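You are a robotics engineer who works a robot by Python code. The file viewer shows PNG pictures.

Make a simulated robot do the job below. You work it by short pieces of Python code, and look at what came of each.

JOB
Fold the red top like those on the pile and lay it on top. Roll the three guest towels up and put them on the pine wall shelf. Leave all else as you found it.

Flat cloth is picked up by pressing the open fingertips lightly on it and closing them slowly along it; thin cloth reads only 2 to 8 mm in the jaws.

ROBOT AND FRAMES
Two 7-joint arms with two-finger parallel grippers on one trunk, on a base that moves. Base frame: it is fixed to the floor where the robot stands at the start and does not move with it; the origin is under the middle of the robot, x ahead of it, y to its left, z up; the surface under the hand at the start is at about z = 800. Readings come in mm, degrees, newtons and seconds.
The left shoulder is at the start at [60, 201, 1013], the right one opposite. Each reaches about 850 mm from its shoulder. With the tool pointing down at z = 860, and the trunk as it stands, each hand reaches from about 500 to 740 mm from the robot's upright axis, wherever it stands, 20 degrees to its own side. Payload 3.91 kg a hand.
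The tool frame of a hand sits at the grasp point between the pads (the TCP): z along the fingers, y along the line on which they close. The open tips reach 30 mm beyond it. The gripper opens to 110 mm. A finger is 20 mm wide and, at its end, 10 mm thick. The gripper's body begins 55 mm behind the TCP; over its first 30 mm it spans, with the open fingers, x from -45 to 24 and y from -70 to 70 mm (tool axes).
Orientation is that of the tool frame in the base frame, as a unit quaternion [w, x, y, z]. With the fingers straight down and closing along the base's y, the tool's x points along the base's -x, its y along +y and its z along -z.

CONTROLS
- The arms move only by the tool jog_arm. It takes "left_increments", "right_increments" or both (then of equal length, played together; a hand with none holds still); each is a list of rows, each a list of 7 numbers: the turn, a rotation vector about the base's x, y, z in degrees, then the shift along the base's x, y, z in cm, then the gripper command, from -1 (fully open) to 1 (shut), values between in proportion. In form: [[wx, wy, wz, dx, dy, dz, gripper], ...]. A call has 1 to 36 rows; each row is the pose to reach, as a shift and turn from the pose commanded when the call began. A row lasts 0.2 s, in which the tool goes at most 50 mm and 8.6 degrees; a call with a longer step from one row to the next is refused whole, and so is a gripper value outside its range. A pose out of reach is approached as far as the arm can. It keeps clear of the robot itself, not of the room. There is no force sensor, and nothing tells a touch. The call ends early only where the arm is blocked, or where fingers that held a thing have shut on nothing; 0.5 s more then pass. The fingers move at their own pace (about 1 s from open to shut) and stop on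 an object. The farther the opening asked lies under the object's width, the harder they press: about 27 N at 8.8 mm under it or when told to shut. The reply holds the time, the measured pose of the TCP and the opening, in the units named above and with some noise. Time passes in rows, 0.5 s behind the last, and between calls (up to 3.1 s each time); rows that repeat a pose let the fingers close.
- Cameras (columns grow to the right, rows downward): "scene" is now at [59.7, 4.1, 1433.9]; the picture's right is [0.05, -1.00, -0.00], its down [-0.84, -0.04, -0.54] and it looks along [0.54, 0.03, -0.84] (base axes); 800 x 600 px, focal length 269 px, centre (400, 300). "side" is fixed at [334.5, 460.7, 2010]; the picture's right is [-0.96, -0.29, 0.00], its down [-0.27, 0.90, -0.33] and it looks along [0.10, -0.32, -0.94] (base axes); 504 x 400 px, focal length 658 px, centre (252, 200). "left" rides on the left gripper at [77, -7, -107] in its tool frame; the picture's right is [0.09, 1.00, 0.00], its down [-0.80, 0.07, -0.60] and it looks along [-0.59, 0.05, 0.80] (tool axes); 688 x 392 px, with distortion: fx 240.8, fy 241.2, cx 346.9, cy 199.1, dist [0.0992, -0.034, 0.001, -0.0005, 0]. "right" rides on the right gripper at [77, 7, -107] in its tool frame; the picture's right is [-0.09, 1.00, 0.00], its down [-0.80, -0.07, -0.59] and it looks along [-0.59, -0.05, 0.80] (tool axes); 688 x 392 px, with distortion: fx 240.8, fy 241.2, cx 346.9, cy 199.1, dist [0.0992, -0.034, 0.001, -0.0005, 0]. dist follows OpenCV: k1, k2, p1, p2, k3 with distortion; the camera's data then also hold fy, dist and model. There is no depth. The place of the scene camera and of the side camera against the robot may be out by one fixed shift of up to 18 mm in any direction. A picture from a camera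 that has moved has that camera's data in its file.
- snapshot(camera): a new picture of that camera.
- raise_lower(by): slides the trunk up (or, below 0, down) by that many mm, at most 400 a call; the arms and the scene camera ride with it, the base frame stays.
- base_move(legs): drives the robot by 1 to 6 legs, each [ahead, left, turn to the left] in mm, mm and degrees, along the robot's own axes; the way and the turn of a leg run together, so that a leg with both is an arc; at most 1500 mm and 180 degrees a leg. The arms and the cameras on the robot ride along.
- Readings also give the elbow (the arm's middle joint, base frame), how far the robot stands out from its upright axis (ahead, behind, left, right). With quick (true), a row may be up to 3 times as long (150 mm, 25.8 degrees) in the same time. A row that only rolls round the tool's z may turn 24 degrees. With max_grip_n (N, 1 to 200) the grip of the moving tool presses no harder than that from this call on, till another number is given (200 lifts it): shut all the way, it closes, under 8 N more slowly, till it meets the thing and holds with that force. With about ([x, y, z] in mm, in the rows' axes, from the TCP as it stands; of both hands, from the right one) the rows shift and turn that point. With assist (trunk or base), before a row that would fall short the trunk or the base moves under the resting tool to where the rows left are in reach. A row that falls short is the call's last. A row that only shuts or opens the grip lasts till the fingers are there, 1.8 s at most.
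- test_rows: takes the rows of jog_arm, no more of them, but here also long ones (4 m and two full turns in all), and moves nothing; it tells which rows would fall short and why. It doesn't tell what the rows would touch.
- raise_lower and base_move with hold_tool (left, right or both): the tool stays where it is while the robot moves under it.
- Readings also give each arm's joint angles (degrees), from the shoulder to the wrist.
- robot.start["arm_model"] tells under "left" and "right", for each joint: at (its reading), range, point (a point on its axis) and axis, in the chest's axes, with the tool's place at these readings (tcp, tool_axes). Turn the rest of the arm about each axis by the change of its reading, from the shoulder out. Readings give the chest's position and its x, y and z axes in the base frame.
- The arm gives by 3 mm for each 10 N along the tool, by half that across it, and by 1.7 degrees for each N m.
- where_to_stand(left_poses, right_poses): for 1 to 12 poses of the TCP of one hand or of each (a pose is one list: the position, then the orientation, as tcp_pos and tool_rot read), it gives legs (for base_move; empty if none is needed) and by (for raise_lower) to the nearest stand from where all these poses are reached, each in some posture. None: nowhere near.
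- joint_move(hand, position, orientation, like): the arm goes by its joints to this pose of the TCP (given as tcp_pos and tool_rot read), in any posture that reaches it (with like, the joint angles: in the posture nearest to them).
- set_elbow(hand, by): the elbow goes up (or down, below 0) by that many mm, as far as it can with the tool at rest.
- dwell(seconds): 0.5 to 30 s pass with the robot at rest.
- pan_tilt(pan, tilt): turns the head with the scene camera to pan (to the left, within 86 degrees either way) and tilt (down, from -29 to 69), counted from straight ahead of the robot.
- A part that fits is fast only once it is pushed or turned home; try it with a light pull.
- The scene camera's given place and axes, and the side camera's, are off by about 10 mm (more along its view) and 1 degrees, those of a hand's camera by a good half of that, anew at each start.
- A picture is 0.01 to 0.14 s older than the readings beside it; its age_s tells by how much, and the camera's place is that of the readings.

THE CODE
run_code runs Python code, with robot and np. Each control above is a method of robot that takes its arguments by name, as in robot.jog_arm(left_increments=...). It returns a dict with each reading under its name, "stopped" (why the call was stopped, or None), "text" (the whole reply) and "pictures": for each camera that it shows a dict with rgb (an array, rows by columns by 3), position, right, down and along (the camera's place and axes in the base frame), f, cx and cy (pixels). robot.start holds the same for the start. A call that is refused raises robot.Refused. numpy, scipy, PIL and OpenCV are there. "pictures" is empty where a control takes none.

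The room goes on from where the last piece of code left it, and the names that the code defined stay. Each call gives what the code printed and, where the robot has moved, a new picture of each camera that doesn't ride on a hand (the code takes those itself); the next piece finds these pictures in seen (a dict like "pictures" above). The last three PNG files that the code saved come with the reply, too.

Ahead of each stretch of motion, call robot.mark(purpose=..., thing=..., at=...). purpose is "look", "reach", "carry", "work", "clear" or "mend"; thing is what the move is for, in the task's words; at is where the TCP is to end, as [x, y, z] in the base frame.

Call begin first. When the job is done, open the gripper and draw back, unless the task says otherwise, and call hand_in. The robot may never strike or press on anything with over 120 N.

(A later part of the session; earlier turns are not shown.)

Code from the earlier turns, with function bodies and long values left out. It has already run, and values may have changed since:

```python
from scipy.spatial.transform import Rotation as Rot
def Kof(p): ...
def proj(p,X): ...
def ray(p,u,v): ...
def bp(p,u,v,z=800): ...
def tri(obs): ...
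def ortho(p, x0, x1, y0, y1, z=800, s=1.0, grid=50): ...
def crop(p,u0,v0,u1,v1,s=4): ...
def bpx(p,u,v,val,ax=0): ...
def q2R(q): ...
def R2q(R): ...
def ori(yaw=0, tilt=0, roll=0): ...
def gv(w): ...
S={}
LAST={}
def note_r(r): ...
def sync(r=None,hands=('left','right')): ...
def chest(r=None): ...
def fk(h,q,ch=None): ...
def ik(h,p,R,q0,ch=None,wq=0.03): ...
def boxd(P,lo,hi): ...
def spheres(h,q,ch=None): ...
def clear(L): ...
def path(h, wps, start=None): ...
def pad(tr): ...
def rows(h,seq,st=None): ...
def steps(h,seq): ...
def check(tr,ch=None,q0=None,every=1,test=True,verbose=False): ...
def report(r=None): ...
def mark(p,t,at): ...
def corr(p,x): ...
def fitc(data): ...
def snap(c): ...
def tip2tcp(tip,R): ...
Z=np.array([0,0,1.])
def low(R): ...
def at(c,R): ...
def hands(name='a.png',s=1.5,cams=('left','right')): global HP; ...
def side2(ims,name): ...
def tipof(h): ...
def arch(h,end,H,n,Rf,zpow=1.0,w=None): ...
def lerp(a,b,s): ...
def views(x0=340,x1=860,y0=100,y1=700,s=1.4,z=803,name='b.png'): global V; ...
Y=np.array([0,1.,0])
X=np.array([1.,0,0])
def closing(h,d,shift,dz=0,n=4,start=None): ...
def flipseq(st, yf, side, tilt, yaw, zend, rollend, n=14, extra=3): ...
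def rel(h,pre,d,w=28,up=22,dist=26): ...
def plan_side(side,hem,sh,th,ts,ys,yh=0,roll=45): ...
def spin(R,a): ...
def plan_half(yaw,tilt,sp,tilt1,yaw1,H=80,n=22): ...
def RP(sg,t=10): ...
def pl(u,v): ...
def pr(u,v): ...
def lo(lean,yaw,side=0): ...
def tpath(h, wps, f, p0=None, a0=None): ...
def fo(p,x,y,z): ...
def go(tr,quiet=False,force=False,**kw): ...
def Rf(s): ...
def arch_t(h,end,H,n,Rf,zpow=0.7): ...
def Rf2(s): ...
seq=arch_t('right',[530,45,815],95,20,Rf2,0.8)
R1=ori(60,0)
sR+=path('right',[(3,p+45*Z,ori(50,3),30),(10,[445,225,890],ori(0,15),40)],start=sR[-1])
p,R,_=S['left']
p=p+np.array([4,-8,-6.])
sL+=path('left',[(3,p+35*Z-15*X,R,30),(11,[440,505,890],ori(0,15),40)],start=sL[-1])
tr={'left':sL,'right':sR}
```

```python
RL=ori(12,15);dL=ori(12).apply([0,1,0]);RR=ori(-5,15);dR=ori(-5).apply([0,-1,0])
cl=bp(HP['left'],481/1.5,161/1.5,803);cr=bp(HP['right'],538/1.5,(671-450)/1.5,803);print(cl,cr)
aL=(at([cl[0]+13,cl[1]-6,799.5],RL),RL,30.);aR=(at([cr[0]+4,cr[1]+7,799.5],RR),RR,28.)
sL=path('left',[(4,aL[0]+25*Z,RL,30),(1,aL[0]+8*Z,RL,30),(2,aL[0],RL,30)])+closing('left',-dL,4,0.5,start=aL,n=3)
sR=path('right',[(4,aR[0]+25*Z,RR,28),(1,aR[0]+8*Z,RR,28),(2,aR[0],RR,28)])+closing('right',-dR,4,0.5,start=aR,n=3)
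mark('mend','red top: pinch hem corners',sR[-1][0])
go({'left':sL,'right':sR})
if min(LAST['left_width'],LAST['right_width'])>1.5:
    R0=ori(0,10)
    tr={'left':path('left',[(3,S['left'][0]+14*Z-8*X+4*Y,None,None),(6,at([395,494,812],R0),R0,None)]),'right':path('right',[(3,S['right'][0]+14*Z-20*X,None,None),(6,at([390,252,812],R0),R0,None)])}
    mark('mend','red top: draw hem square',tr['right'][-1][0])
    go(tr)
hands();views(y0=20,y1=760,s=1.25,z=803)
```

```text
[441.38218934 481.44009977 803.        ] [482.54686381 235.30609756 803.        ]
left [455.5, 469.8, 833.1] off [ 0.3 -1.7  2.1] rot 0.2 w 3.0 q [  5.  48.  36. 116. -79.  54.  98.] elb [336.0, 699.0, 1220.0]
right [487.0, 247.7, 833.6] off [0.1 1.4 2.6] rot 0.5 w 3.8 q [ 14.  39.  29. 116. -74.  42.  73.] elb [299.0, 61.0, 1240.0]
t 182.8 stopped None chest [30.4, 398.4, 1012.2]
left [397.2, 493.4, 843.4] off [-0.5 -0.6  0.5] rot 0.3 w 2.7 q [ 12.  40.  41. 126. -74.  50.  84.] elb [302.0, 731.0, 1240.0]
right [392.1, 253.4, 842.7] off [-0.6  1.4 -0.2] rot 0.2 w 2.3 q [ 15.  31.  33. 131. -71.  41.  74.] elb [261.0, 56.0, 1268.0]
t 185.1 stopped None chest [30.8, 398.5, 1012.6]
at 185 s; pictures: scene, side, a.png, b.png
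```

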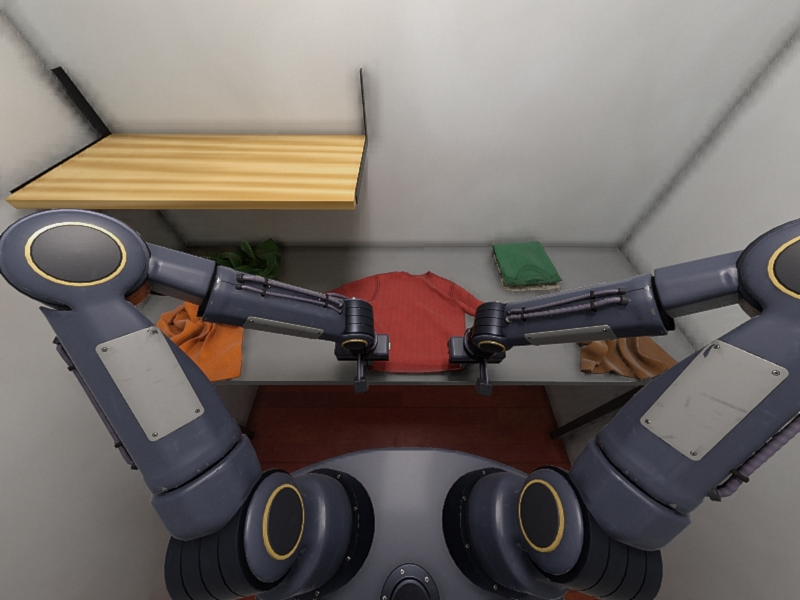

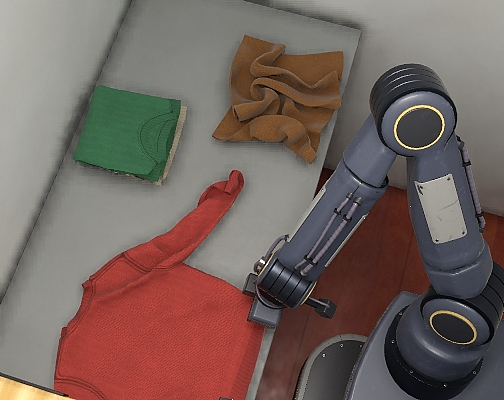

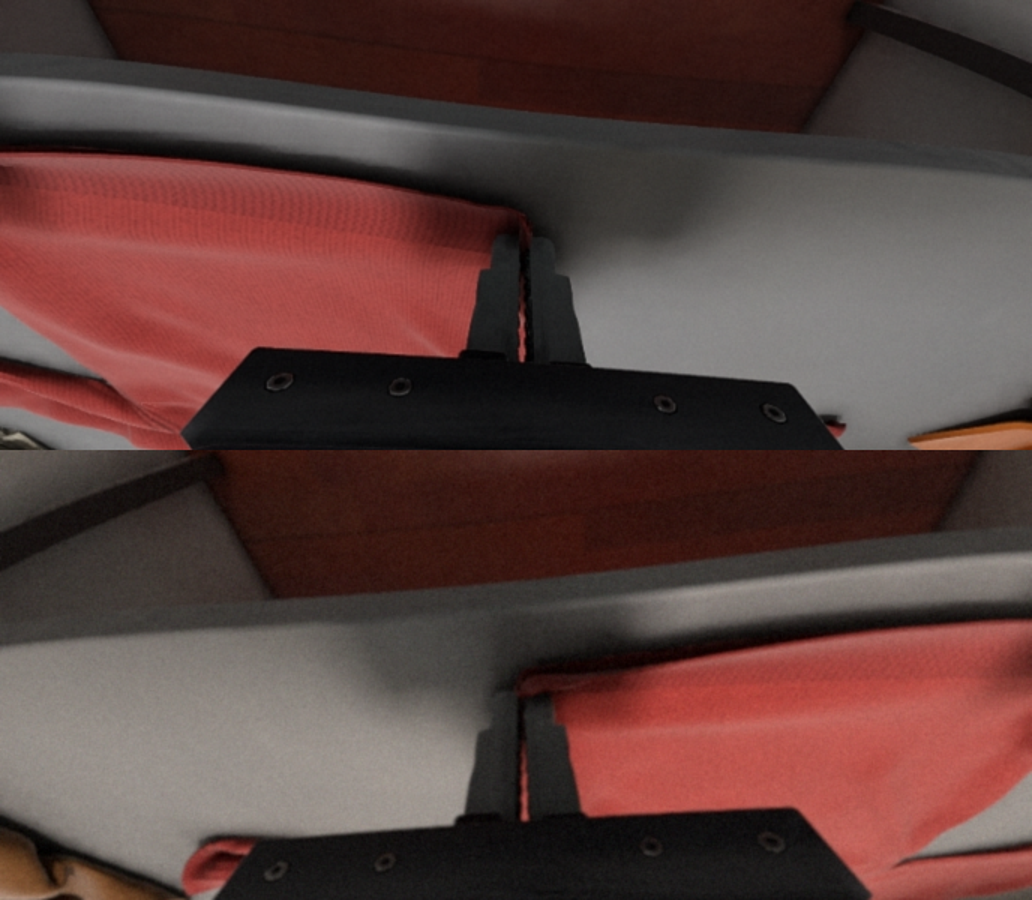

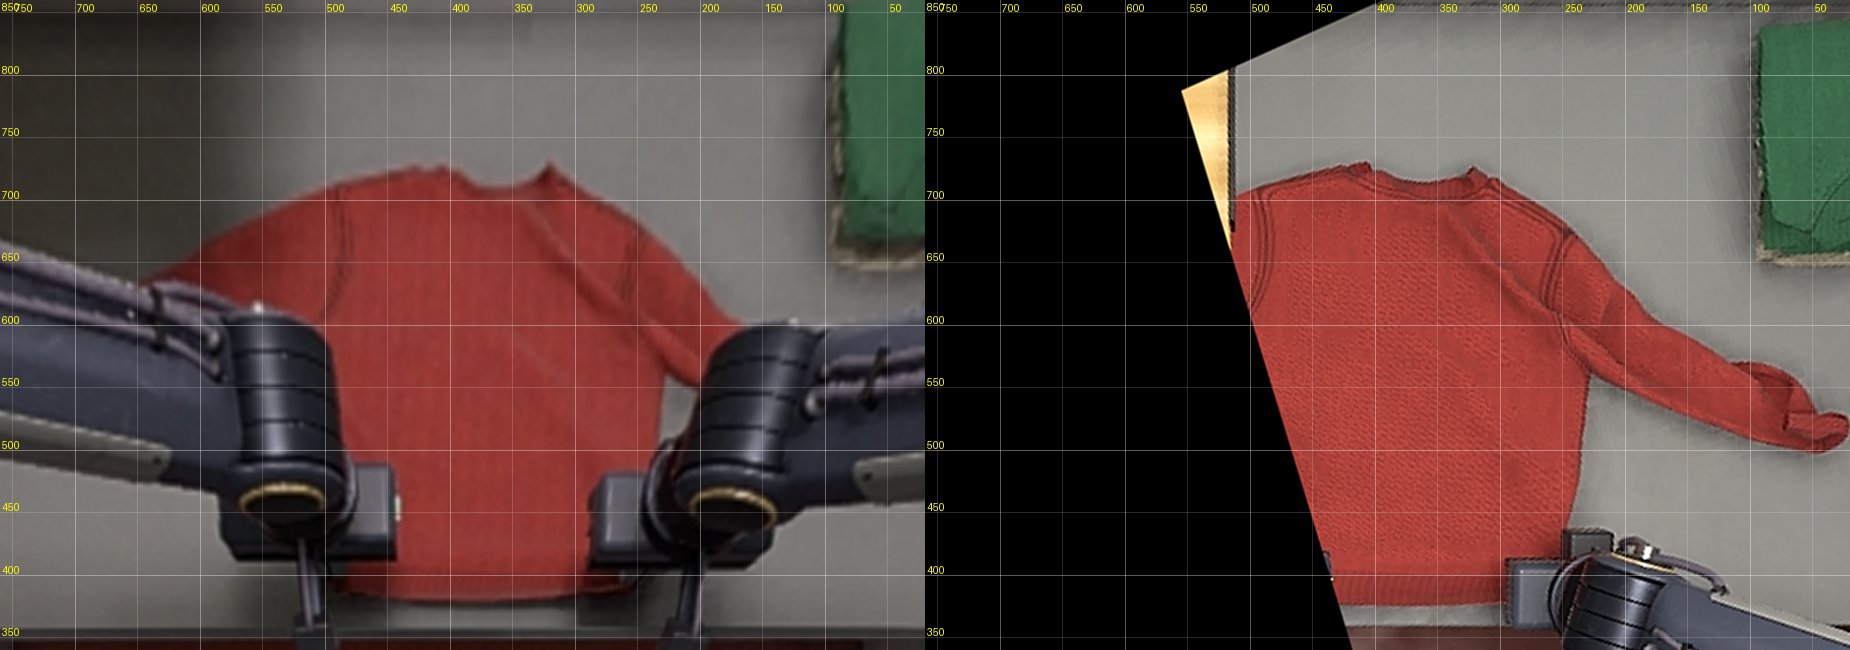

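```python
tr={};GR={}
for h,sg,c,yaw in (('left',1,[697,491],-68),('right',-1,[673,251],55)):
    p,R,_=S[h];p=p-6*Z
    s=path(h,[(2,p,None,None)])+[(p,R,24.),(p,R,24.)]
    Rg=ori(yaw,38);GR[h]=(at([*c,799.5],Rg),Rg,32.)
    s+=path(h,[(3,p+35*Z+sg*14*Y,R,24),(6,[540,c[1]+sg*25,878],ori(yaw*.5,32),32),(7,GR[h][0]+28*Z,Rg,32)],start=s[-1])
    tr[h]=s
check(tr)
mark('mend','red top: shoulders',tr['right'][-1][0])
go(tr);hands();views(y0=20,y1=760,s=1.25,z=803)
side2([ortho(HP['left'],620,780,400,560,z=803,s=4,grid=20),ortho(HP['right'],600,760,180,340,z=803,s=4,grid=20)],'c.png')
```

```text
left 20 rows; step [31.1  6.7] {'shelf': (43, 16), 'wall': (97, 19), 'table': (71, 19), '-err': (0, 19), 'lim': (24, 7)} q end [ 28.  76.  67.  62. -58.  58. -46.]
right 20 rows; step [32.6  5.8] {'shelf': (273, 13), 'wall': (133, 19), 'table': (71, 19), '-err': (0, 19), 'lim': (21, 7)} q end [ 38.  66.  60.  78. -57.  45. -32.]
mutual (100, 0)
every row is in reach
left [692.4, 500.9, 855.6] off [-0.  -1.4 -0.5] rot 0.4 w 32.7 q [ 28.  75.  65.  63. -56.  57. -46.] elb [375.0, 776.0, 1041.0]
right [665.4, 242.3, 855.7] off [-0.6  1.3 -0.4] rot 0.1 w 32.3 q [ 38.  65.  59.  79. -56.  44. -32.] elb [334.0, -27.0, 1082.0]
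t 190.3 stopped None chest [31.8, 398.4, 1012.7]
at 190 s; pictures: scene, side, a.png, b.png, c.png
```

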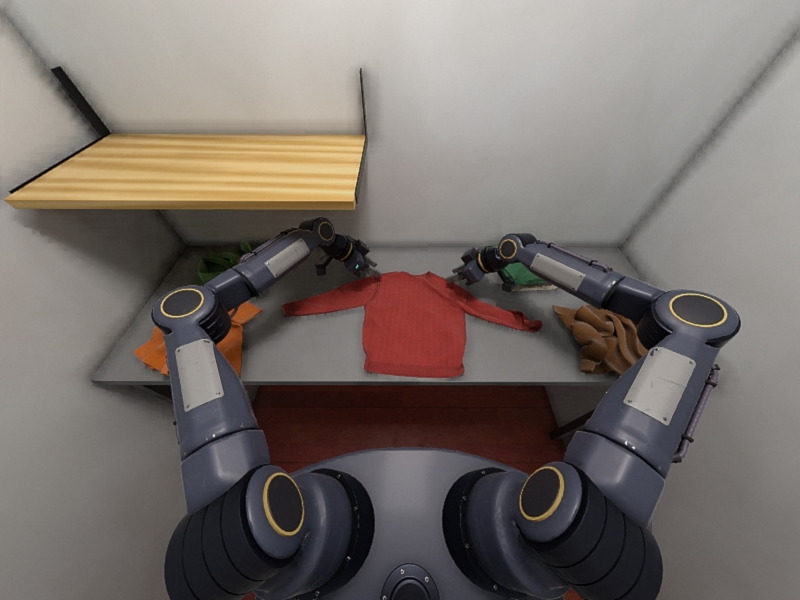

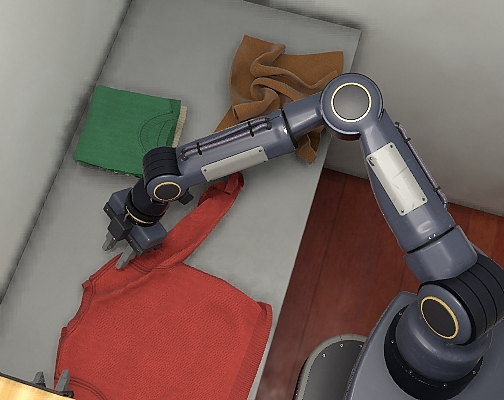

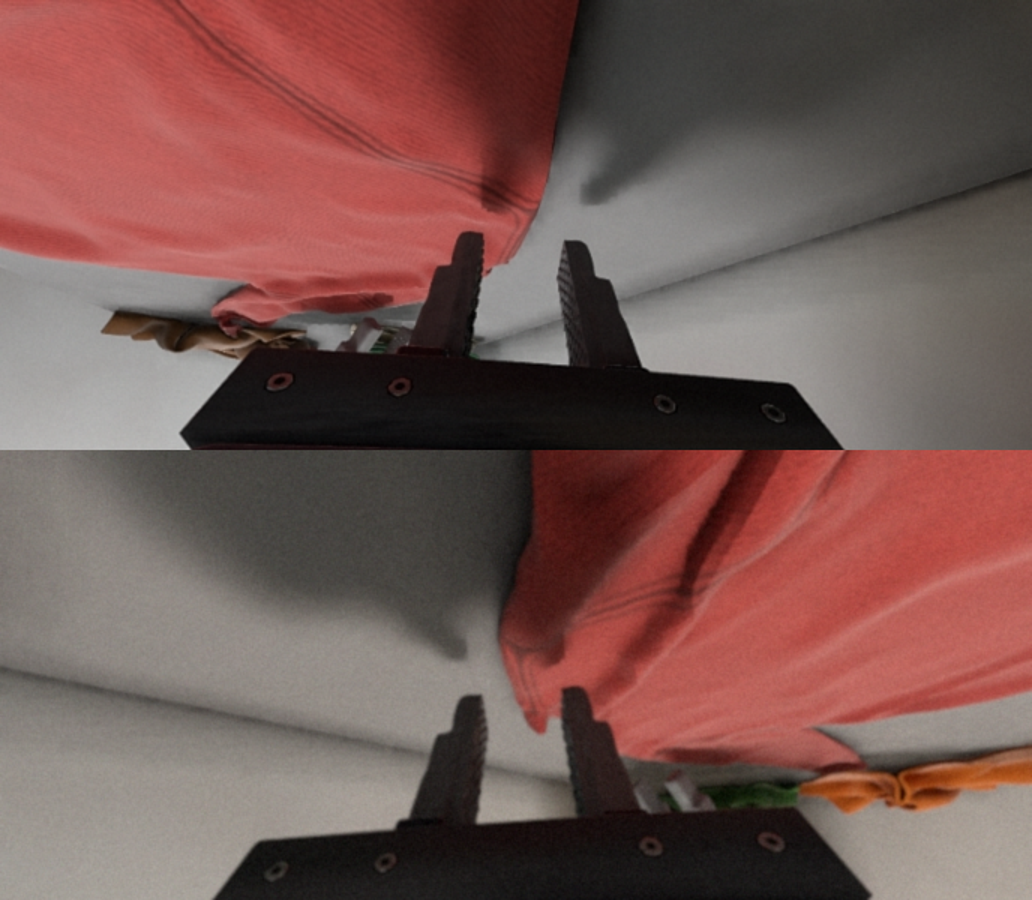

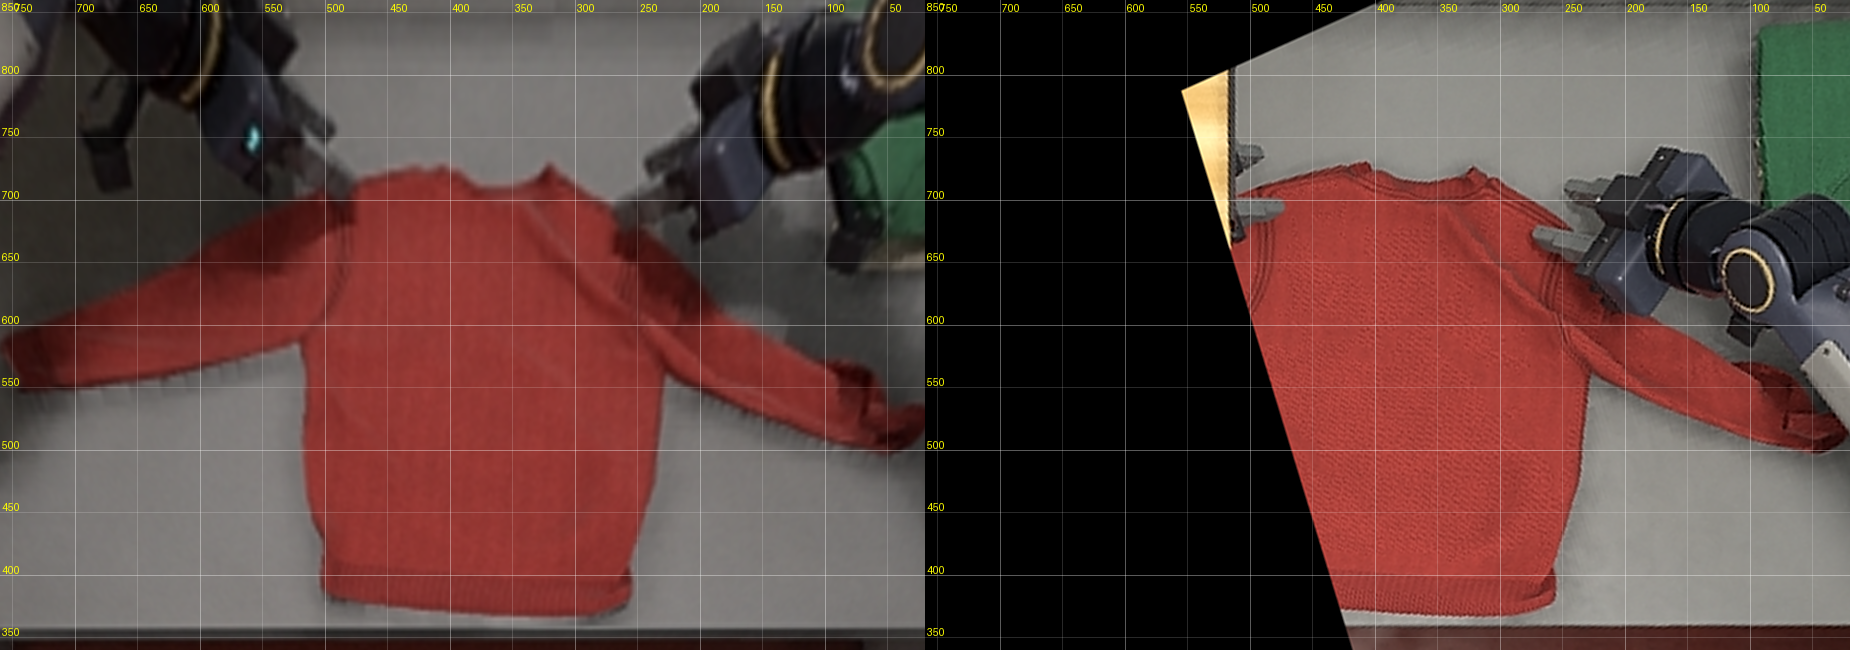

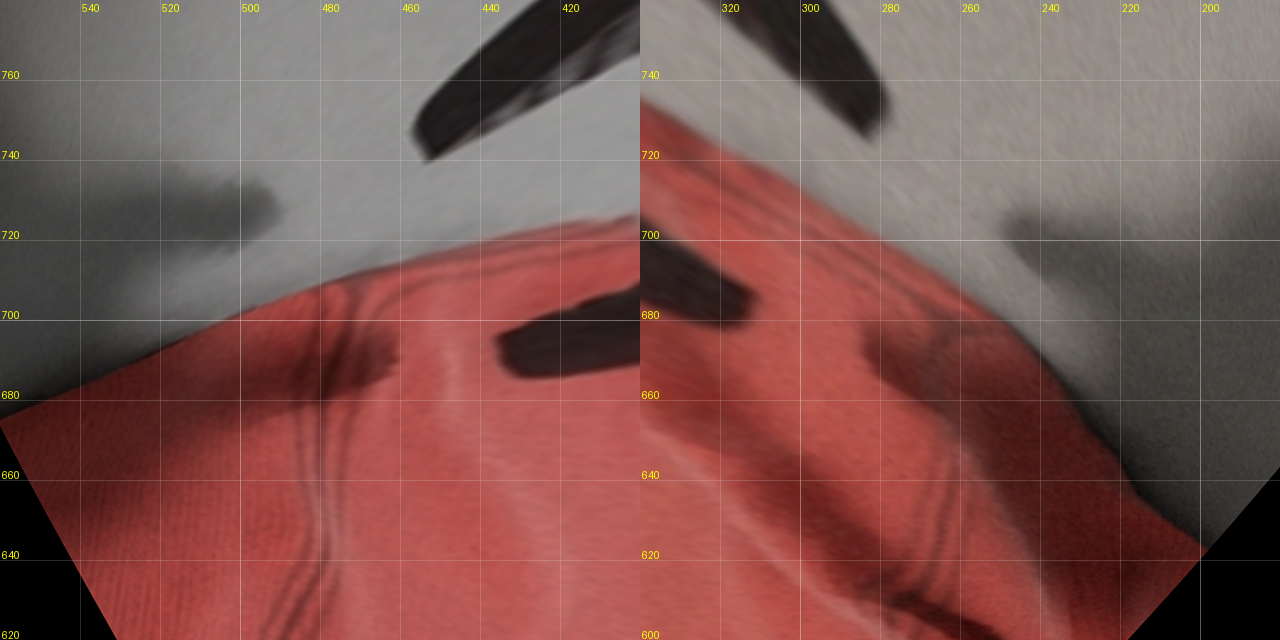

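```python
tr={};tr2={};YC=378.
for h,sg,c,yaw in (('left',1,[698,487],-68),('right',-1,[672,254],55)):
    Rg=ori(yaw,38);d=ori(yaw).apply([0,sg,0]);a=(at([*c,799.5],Rg),Rg,32.)
    tr[h]=path(h,[(2,a[0]+8*Z,Rg,32),(2,a[0],Rg,32)])+closing(h,-d,3,0.5,start=a,n=3)
    R2=ori(-sg*70,38)
    tr2[h]=path(h,[(2,tr[h][-1][0]+14*Z+6*X,None,None),(7,at([742,YC+sg*129,815],R2),R2,None)],start=tr[h][-1])
mark('mend','red top: pinch shoulders',tr['right'][-1][0])
go(tr)
if min(LAST['left_width'],LAST['right_width'])>1.5:
    check(tr2,test=False)
    mark('mend','red top: draw square',tr2['right'][-1][0]);go(tr2)
hands();views(y0=20,y1=760,s=1.25,z=803)
```

```text
left [690.9, 495.8, 830.8] off [ 0.2 -1.4  2.2] rot 0.4 w 2.3 q [ 29.  78.  65.  63. -58.  55. -47.] elb [377.0, 775.0, 1024.0]
right [662.6, 247.1, 831.4] off [0.  1.3 2.8] rot 0.6 w 4.6 q [ 38.  67.  57.  80. -57.  41. -32.] elb [337.0, -26.0, 1071.0]
t 198.3 stopped None chest [31.2, 398.4, 1012.1]
left 9 rows; step [9.4 0.3] {'shelf': (67, 3), 'wall': (50, 8), 'table': (53, 0), '-err': (0, 8), 'lim': (36, 8)} q end [ 22.  82.  68.  42. -55.  66. -59.]
right 9 rows; step [14.7  2.1] {'shelf': (297, 1), 'wall': (50, 8), 'table': (53, 0), '-err': (0, 8), 'lim': (39, 8)} q end [ 25.  79.  65.  41. -50.  67. -64.]
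mutual (204, 1)
left [737.9, 516.5, 842.9] off [ 0.1 -1.9 -0.7] rot 0.4 w 2.3 q [ 22.  81.  67.  43. -54.  65. -59.] elb [397.0, 736.0, 1020.0]
right [738.2, 239.6, 842.9] off [ 0.4  2.  -0.7] rot 0.4 w 2.7 q [ 25.  78.  64.  42. -49.  66. -64.] elb [390.0, 43.0, 1027.0]
t 200.5 stopped None chest [32.5, 398.6, 1012.0]
at 201 s; pictures: scene, side, a.png, b.png
```

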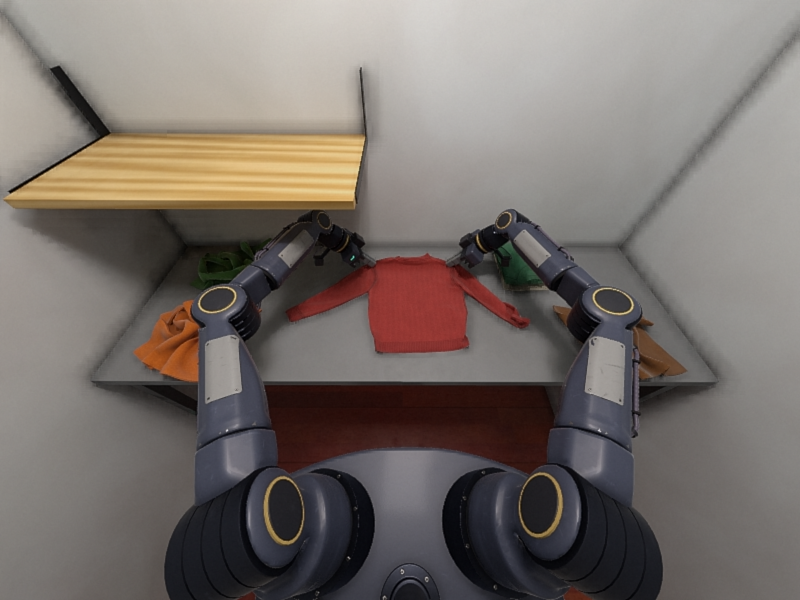

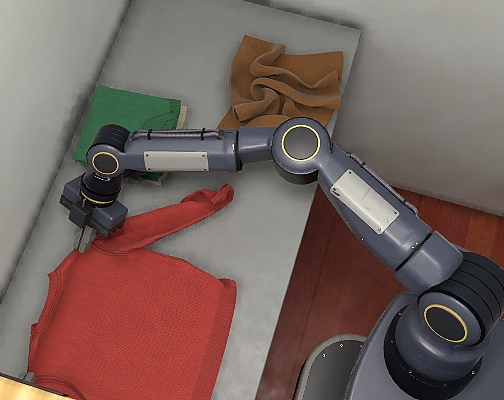

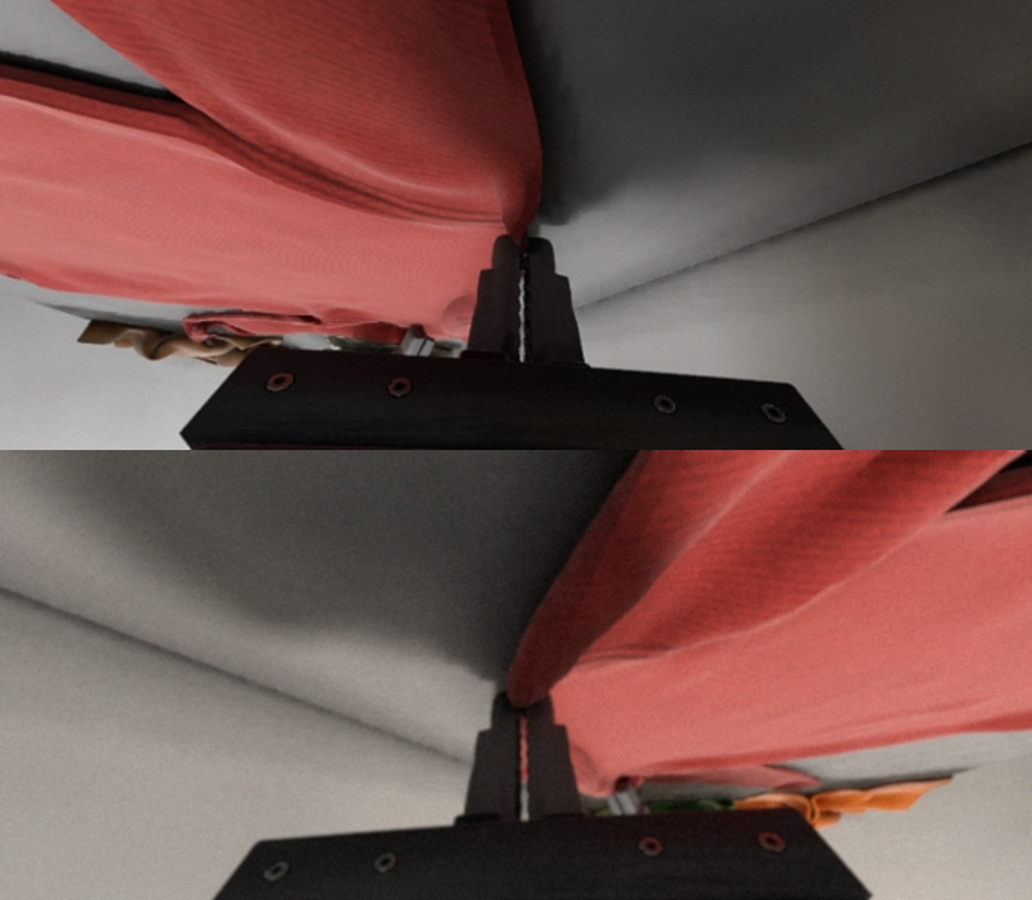

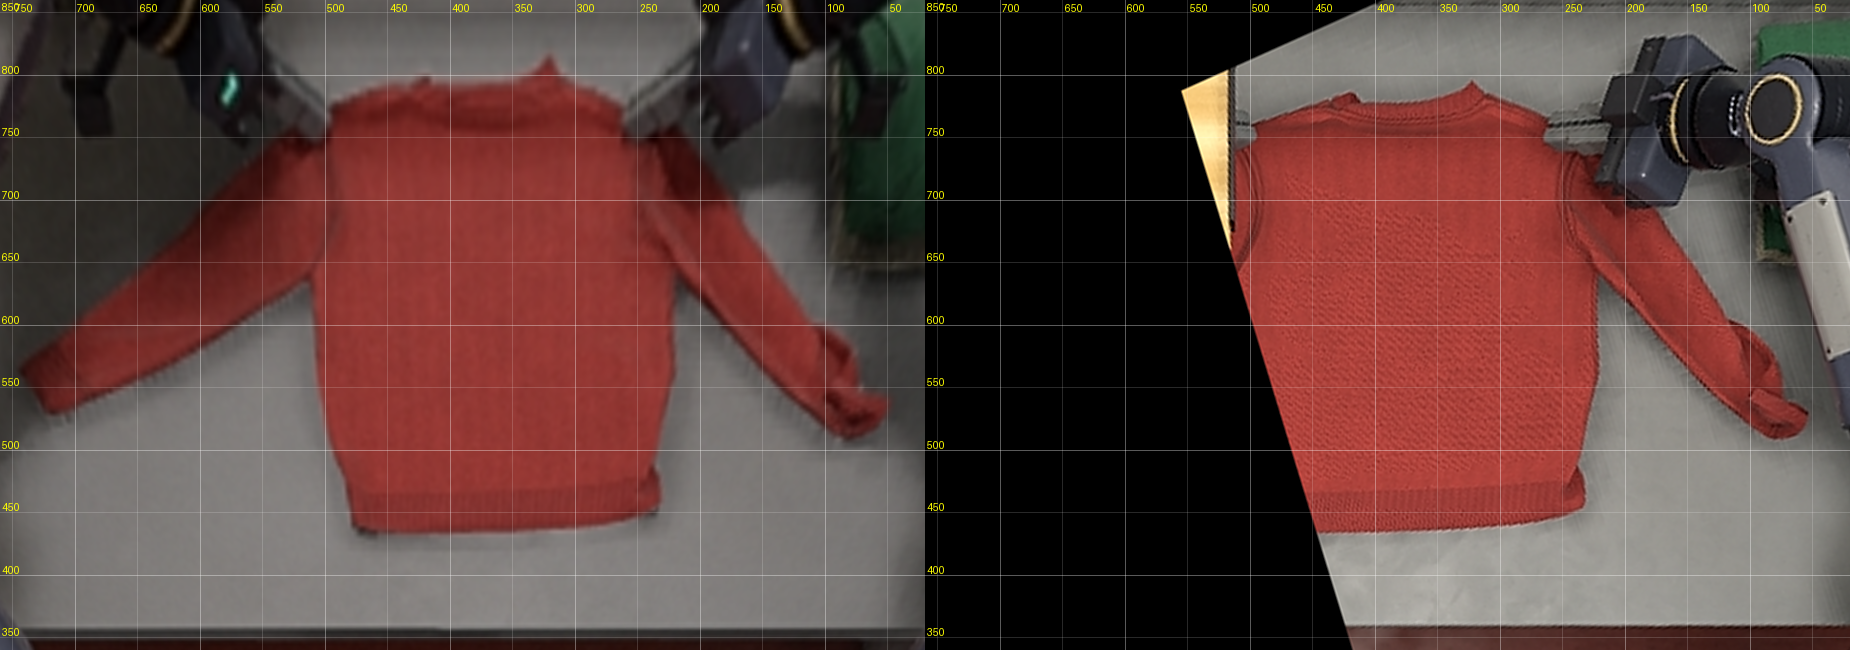

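```python
tr={}
for h,sg in (('left',1),('right',-1)):
    p,R,_=S[h];p=p-8*Z-10*Y
    s=path(h,[(3,p,None,None)])+[(p,R,24.),(p,R,24.)]
    s+=path(h,[(3,p+32*Z+sg*14*Y-5*X,R,24)],start=s[-1])
    tr[h]=s
RL=ori(33,26)
tr['left']+=path('left',[(7,[630,620,866],ori(-15,40),36),(8,at([555,720,830],RL),RL,36)],start=tr['left'][-1])
tr['right']+=path('right',[(7,[620,170,885],ori(30,25),36),(8,[535,85,890],ori(-10,10),36)],start=tr['right'][-1])
check(tr)
mark('reach','red top: cuffs',tr['right'][-1][0])
go(tr);hands(s=2);views(y0=20,y1=760,s=1.25,z=803)
side2([ortho(HP['left'],480,640,640,800,z=803,s=4,grid=20),ortho(HP['right'],480,640,20,180,z=808,s=4,grid=20)],'c.png')
```

```text
left 23 rows; step [22.2  7.9] {'shelf': (44, 9), 'wall': (50, 4), 'table': (51, 4), '-err': (0, 22), 'lim': (36, 4)} q end [ 34.  37.  36. 106. -85.  48.  85.]
right 23 rows; step [19.2  6. ] {'shelf': (304, 12), 'wall': (50, 4), 'table': (51, 4), '-err': (0, 22), 'lim': (39, 4)} q end [ 37.  33.  37.  97. -52.  54.  34.]
mutual (249, 0)
every row is in reach
left [549.9, 716.0, 860.5] off [-0.1 -0.8  0. ] rot 0.2 w 34.6 q [ 30.  36.  31. 106. -83.  45.  85.] elb [258.0, 790.0, 1236.0]
right [534.8, 85.5, 889.8] off [-0.2  0.5 -0.2] rot 0.3 w 36.5 q [ 39.  34.  40.  98. -54.  55.  34.] elb [239.0, -10.0, 1235.0]
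t 206.8 stopped None chest [31.2, 398.5, 1012.8]
at 207 s; pictures: scene, side, a.png, b.png, c.png
```

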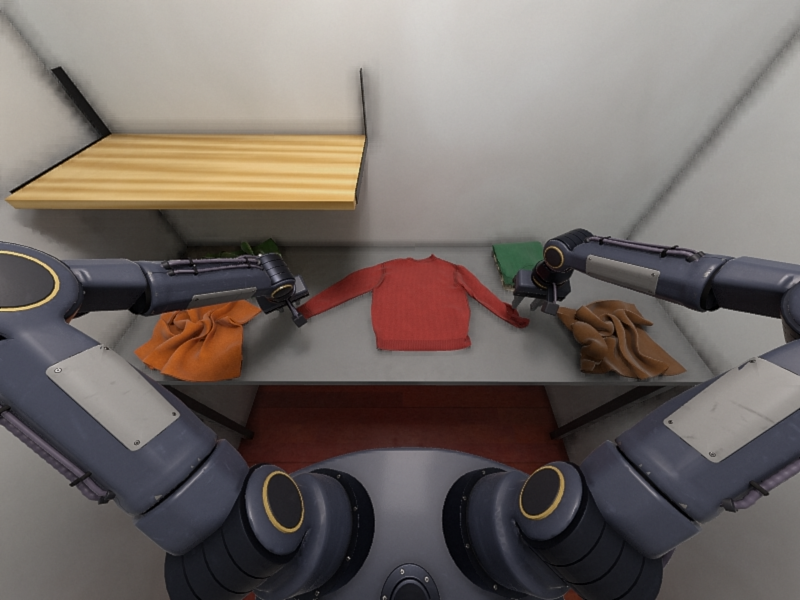

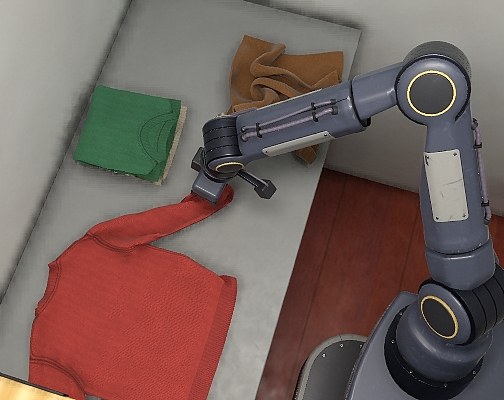

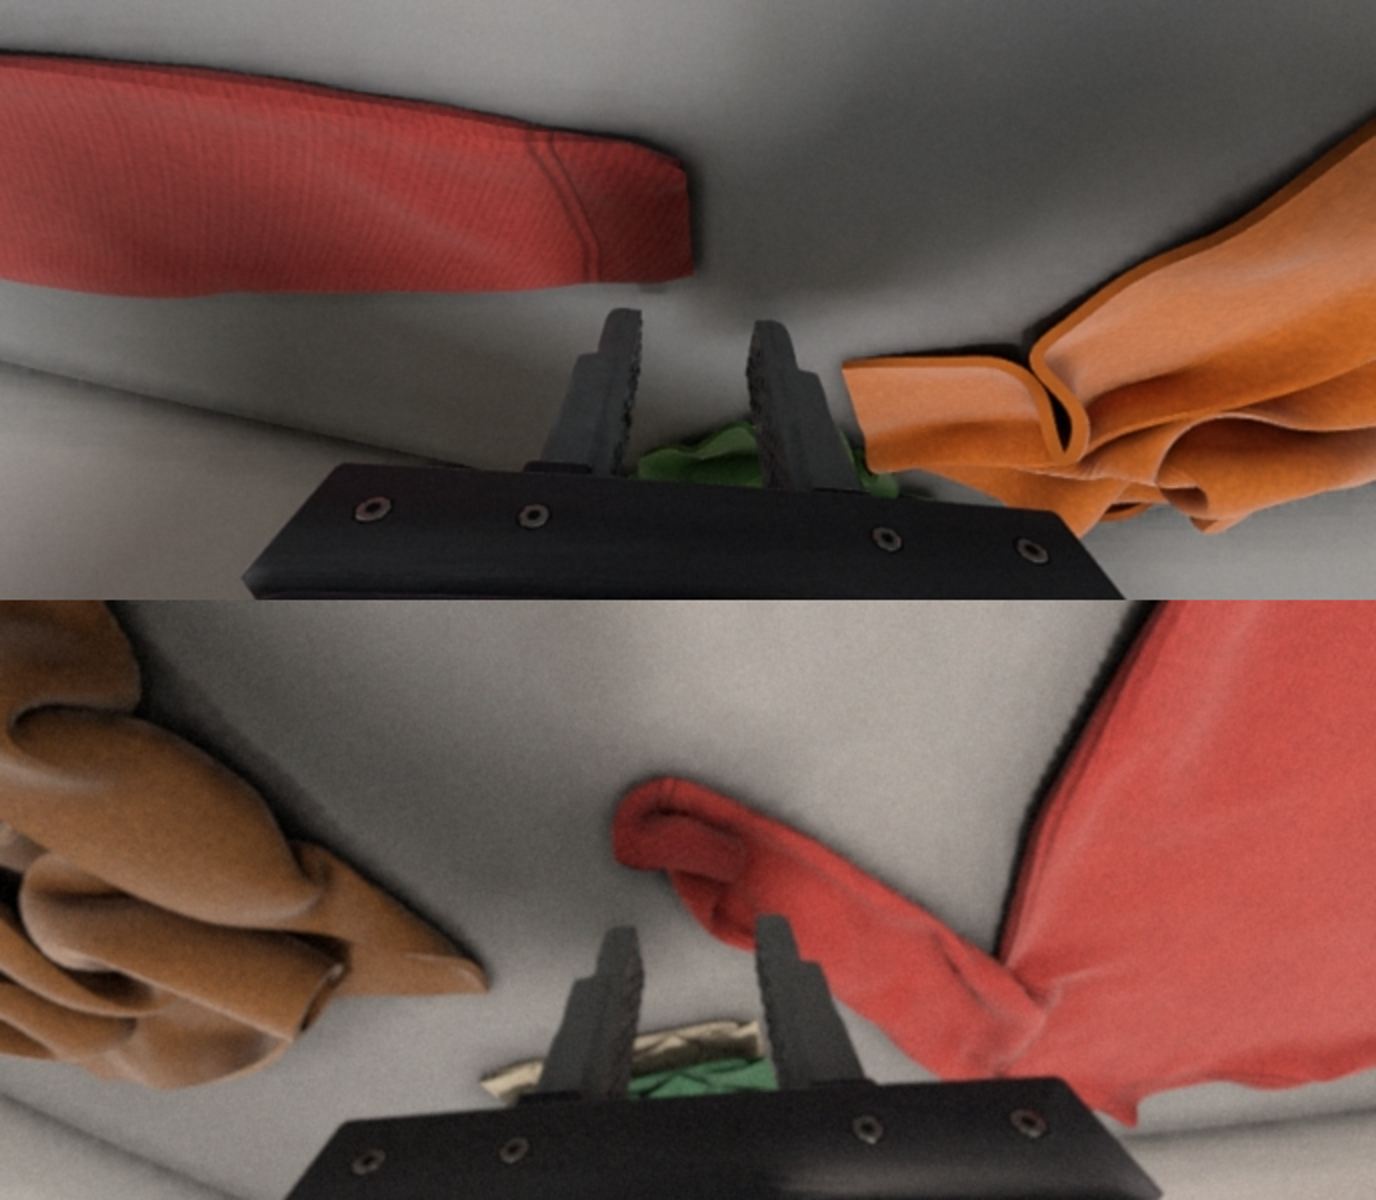

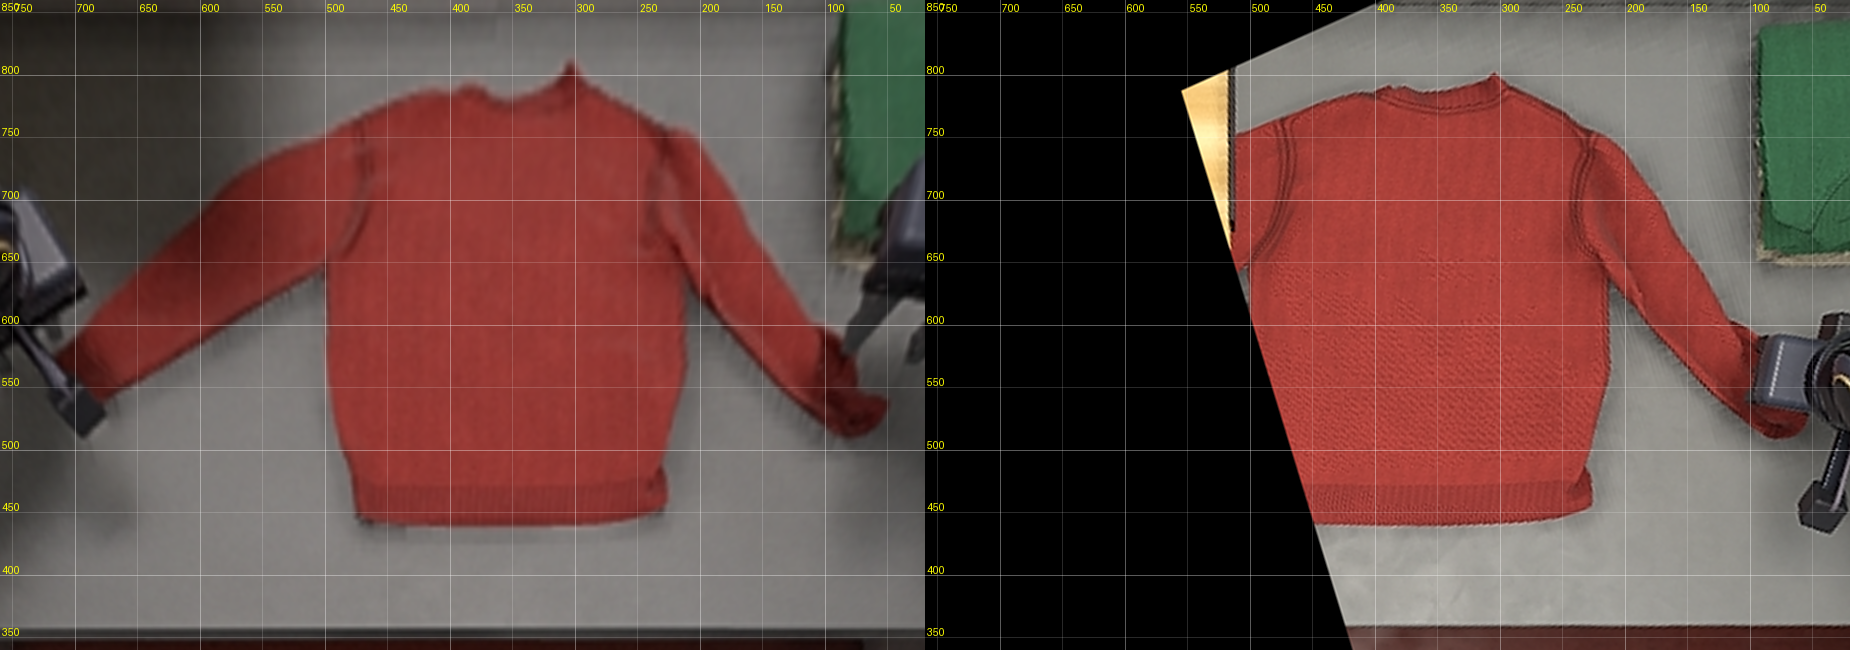

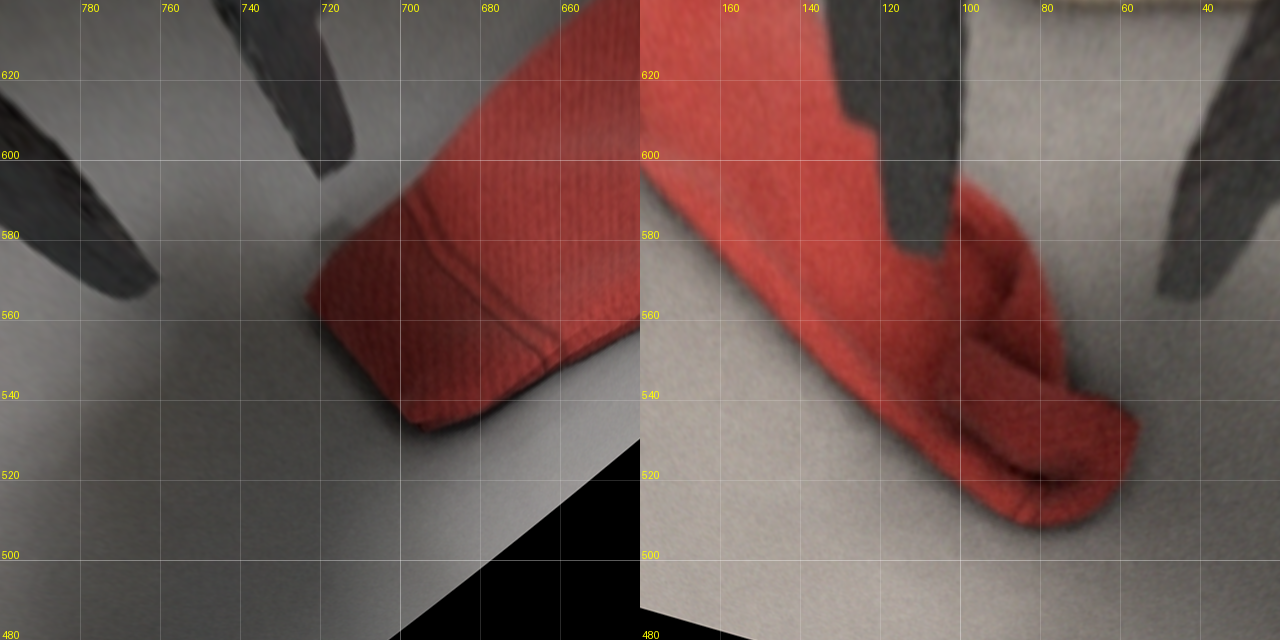

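```python
YC=353.
RL=ori(39,26);dL=ori(39).apply([0,1,0]);RR=ori(60,0)
aL=(at(np.array([551,710,799.5])-12*dL,RL),RL,36.);aR=(at([542,91,810],RR),RR,32.)
sL=path('left',[(9,aL[0]+25*Z,RL,36),(2,aL[0]+8*Z,RL,36),(2,aL[0],RL,36)])+closing('left',-dL,11,0.5,start=aL)
sR=path('right',[(9,aR[0]+30*Z,RR,32),(2,aR[0]+10*Z,RR,32),(2,aR[0],RR,32)])+closing('right',X,0,0,start=aR)
sL+=path('left',[(3,sL[-1][0]+15*Z-4*dL,None,None)],start=sL[-1])
sR+=path('right',[(3,sR[-1][0]+28*Z-10*Y,ori(45),None)],start=sR[-1])
tr={'left':sL,'right':sR};check(tr,test=False)
mark('reach','red top: cuffs',sR[-1][0])
go(tr);hands(cams=('right',),s=2)
```

```text
left 23 rows; step [9.5 0.7] {'shelf': (69, 4), 'wall': (238, 22), 'table': (72, 12), '-err': (0, 22), 'lim': (46, 0)} q end [ 24.  42.  29. 103. -85.  50.  96.]
right 23 rows; step [10.6  7.8] {'shelf': (357, 8), 'wall': (228, 19), 'table': (93, 12), '-err': (0, 22), 'lim': (44, 8)} q end [ 41.  45.  47.  88. -56.  69. -22.]
mutual (283, 22)
left [563.9, 684.0, 845.2] off [ 0.5 -1.3 -0.3] rot 0.2 w 3.4 q [ 24.  42.  30. 103. -85.  51.  96.] elb [291.0, 775.0, 1219.0]
right [541.8, 81.7, 867.7] off [-0.2  0.7 -0.3] rot 0.3 w 2.3 q [ 41.  45.  47.  88. -56.  69. -22.] elb [271.0, -31.0, 1184.0]
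t 211.9 stopped None chest [31.4, 398.3, 1012.6]
at 212 s; pictures: scene, side, a.png
```

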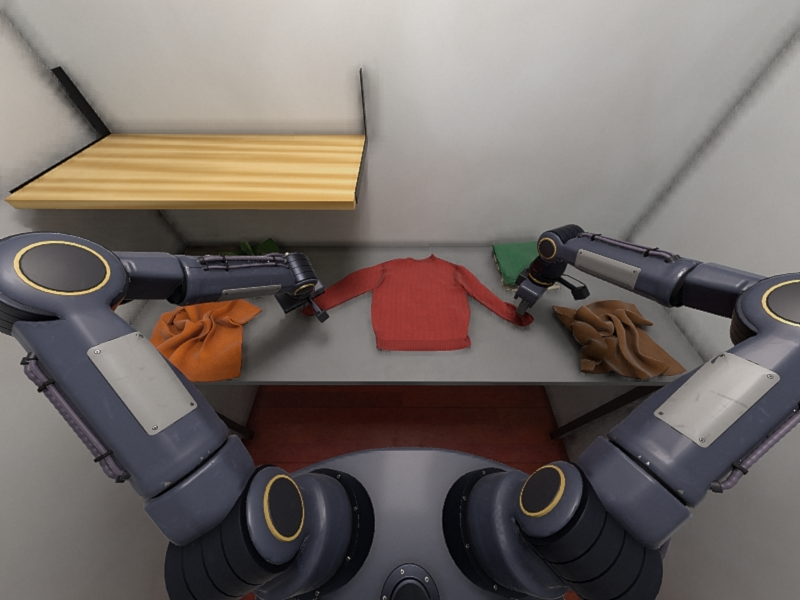

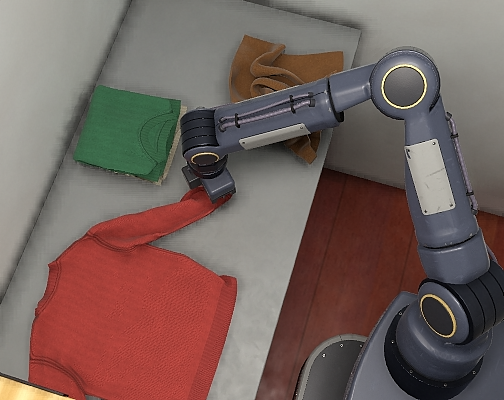

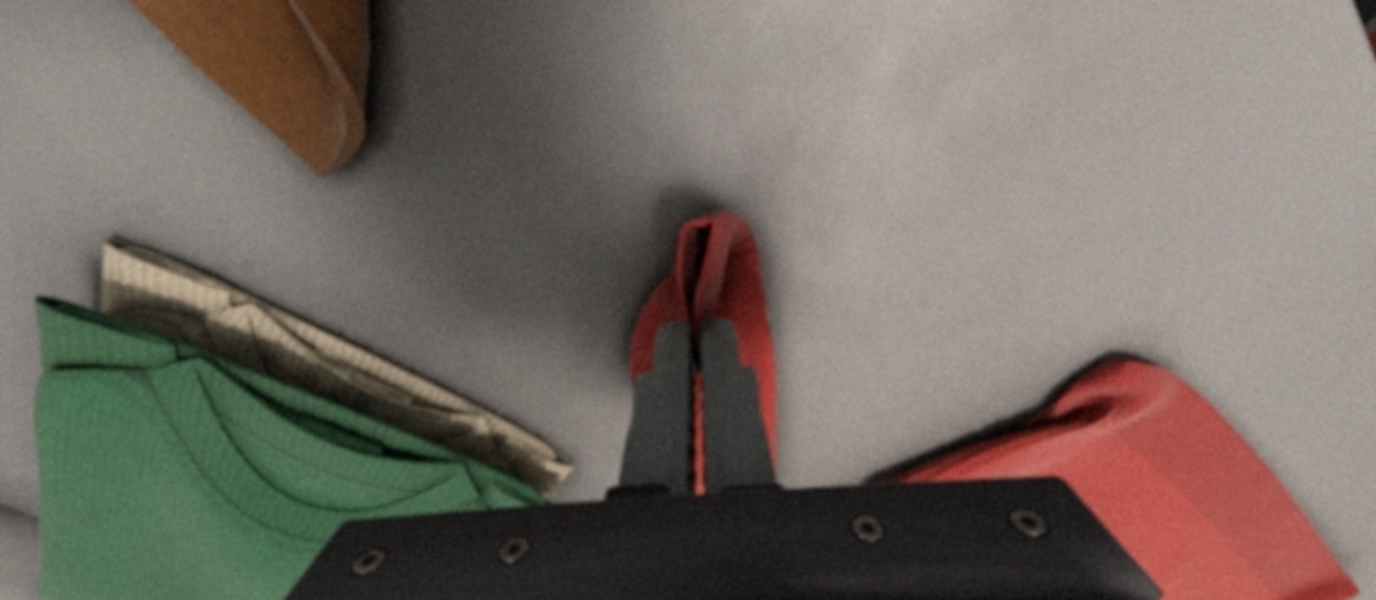

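```python
seq=arch('right',[495,345,822],100,18,lambda s:ori(*lerp((45,0,0),(52,0,-42),s)),zpow=0.9)
f=np.array([-.8,.6,0]);p,R,_=seq[-1]
s2=[(p,R,26.),(p,R,26.),(p+6*f+4*Z,R,26.)]
s2+=path('right',[(3,p+30*f+45*Z,R,26),(5,[490,250,925],ori(25,8,-20),32),(5,[480,130,920],ori(5,15,0),32)],start=s2[-1])
check({'right':seq+s2})
mark('work','red top: fold right sleeve in',seq[-1][0]);go({'right':seq})
mark('clear','red top: right cuff',s2[-1][0]);go({'right':s2})
views(y0=130,y1=630,s=1.7,z=805)
```

```text
right 34 rows; step [34.6  6.5] {'shelf': (146, 12), 'wall': (233, 0), 'table': (44, 17), '-err': (0, 33), 'lim': (28, 23)} q end [ 49.  25.  54. 113. -55.  49.  29.]
mutual (124, 21)
every row is in reach
left [563.6, 685.1, 845.0] off [ 0.2 -0.2 -0.5] rot 0.2 w 3.4 q [ 24.  42.  30. 103. -85.  51.  96.] elb [291.0, 775.0, 1219.0]
right [479.2, 358.5, 844.4] off [0.  1.1 0.1] rot 0.2 w 2.3 q [-12.  60.  34. 110. -96.  83.  53.] elb [377.0, 198.0, 1191.0]
t 216.5 stopped None chest [31.4, 399.3, 1012.5]
left [563.6, 684.4, 845.3] off [ 0.2 -0.9 -0.2] rot 0.2 w 3.4 q [ 24.  42.  30. 103. -86.  51.  96.] elb [292.0, 775.0, 1219.0]
right [479.5, 130.1, 920.5] off [-0.5  0.1  0.5] rot 0.5 w 32.3 q [ 49.  24.  54. 113. -54.  48.  28.] elb [183.0, -6.0, 1266.0]
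t 220.6 stopped None chest [31.0, 398.4, 1013.2]
at 221 s; pictures: scene, side, b.png
```

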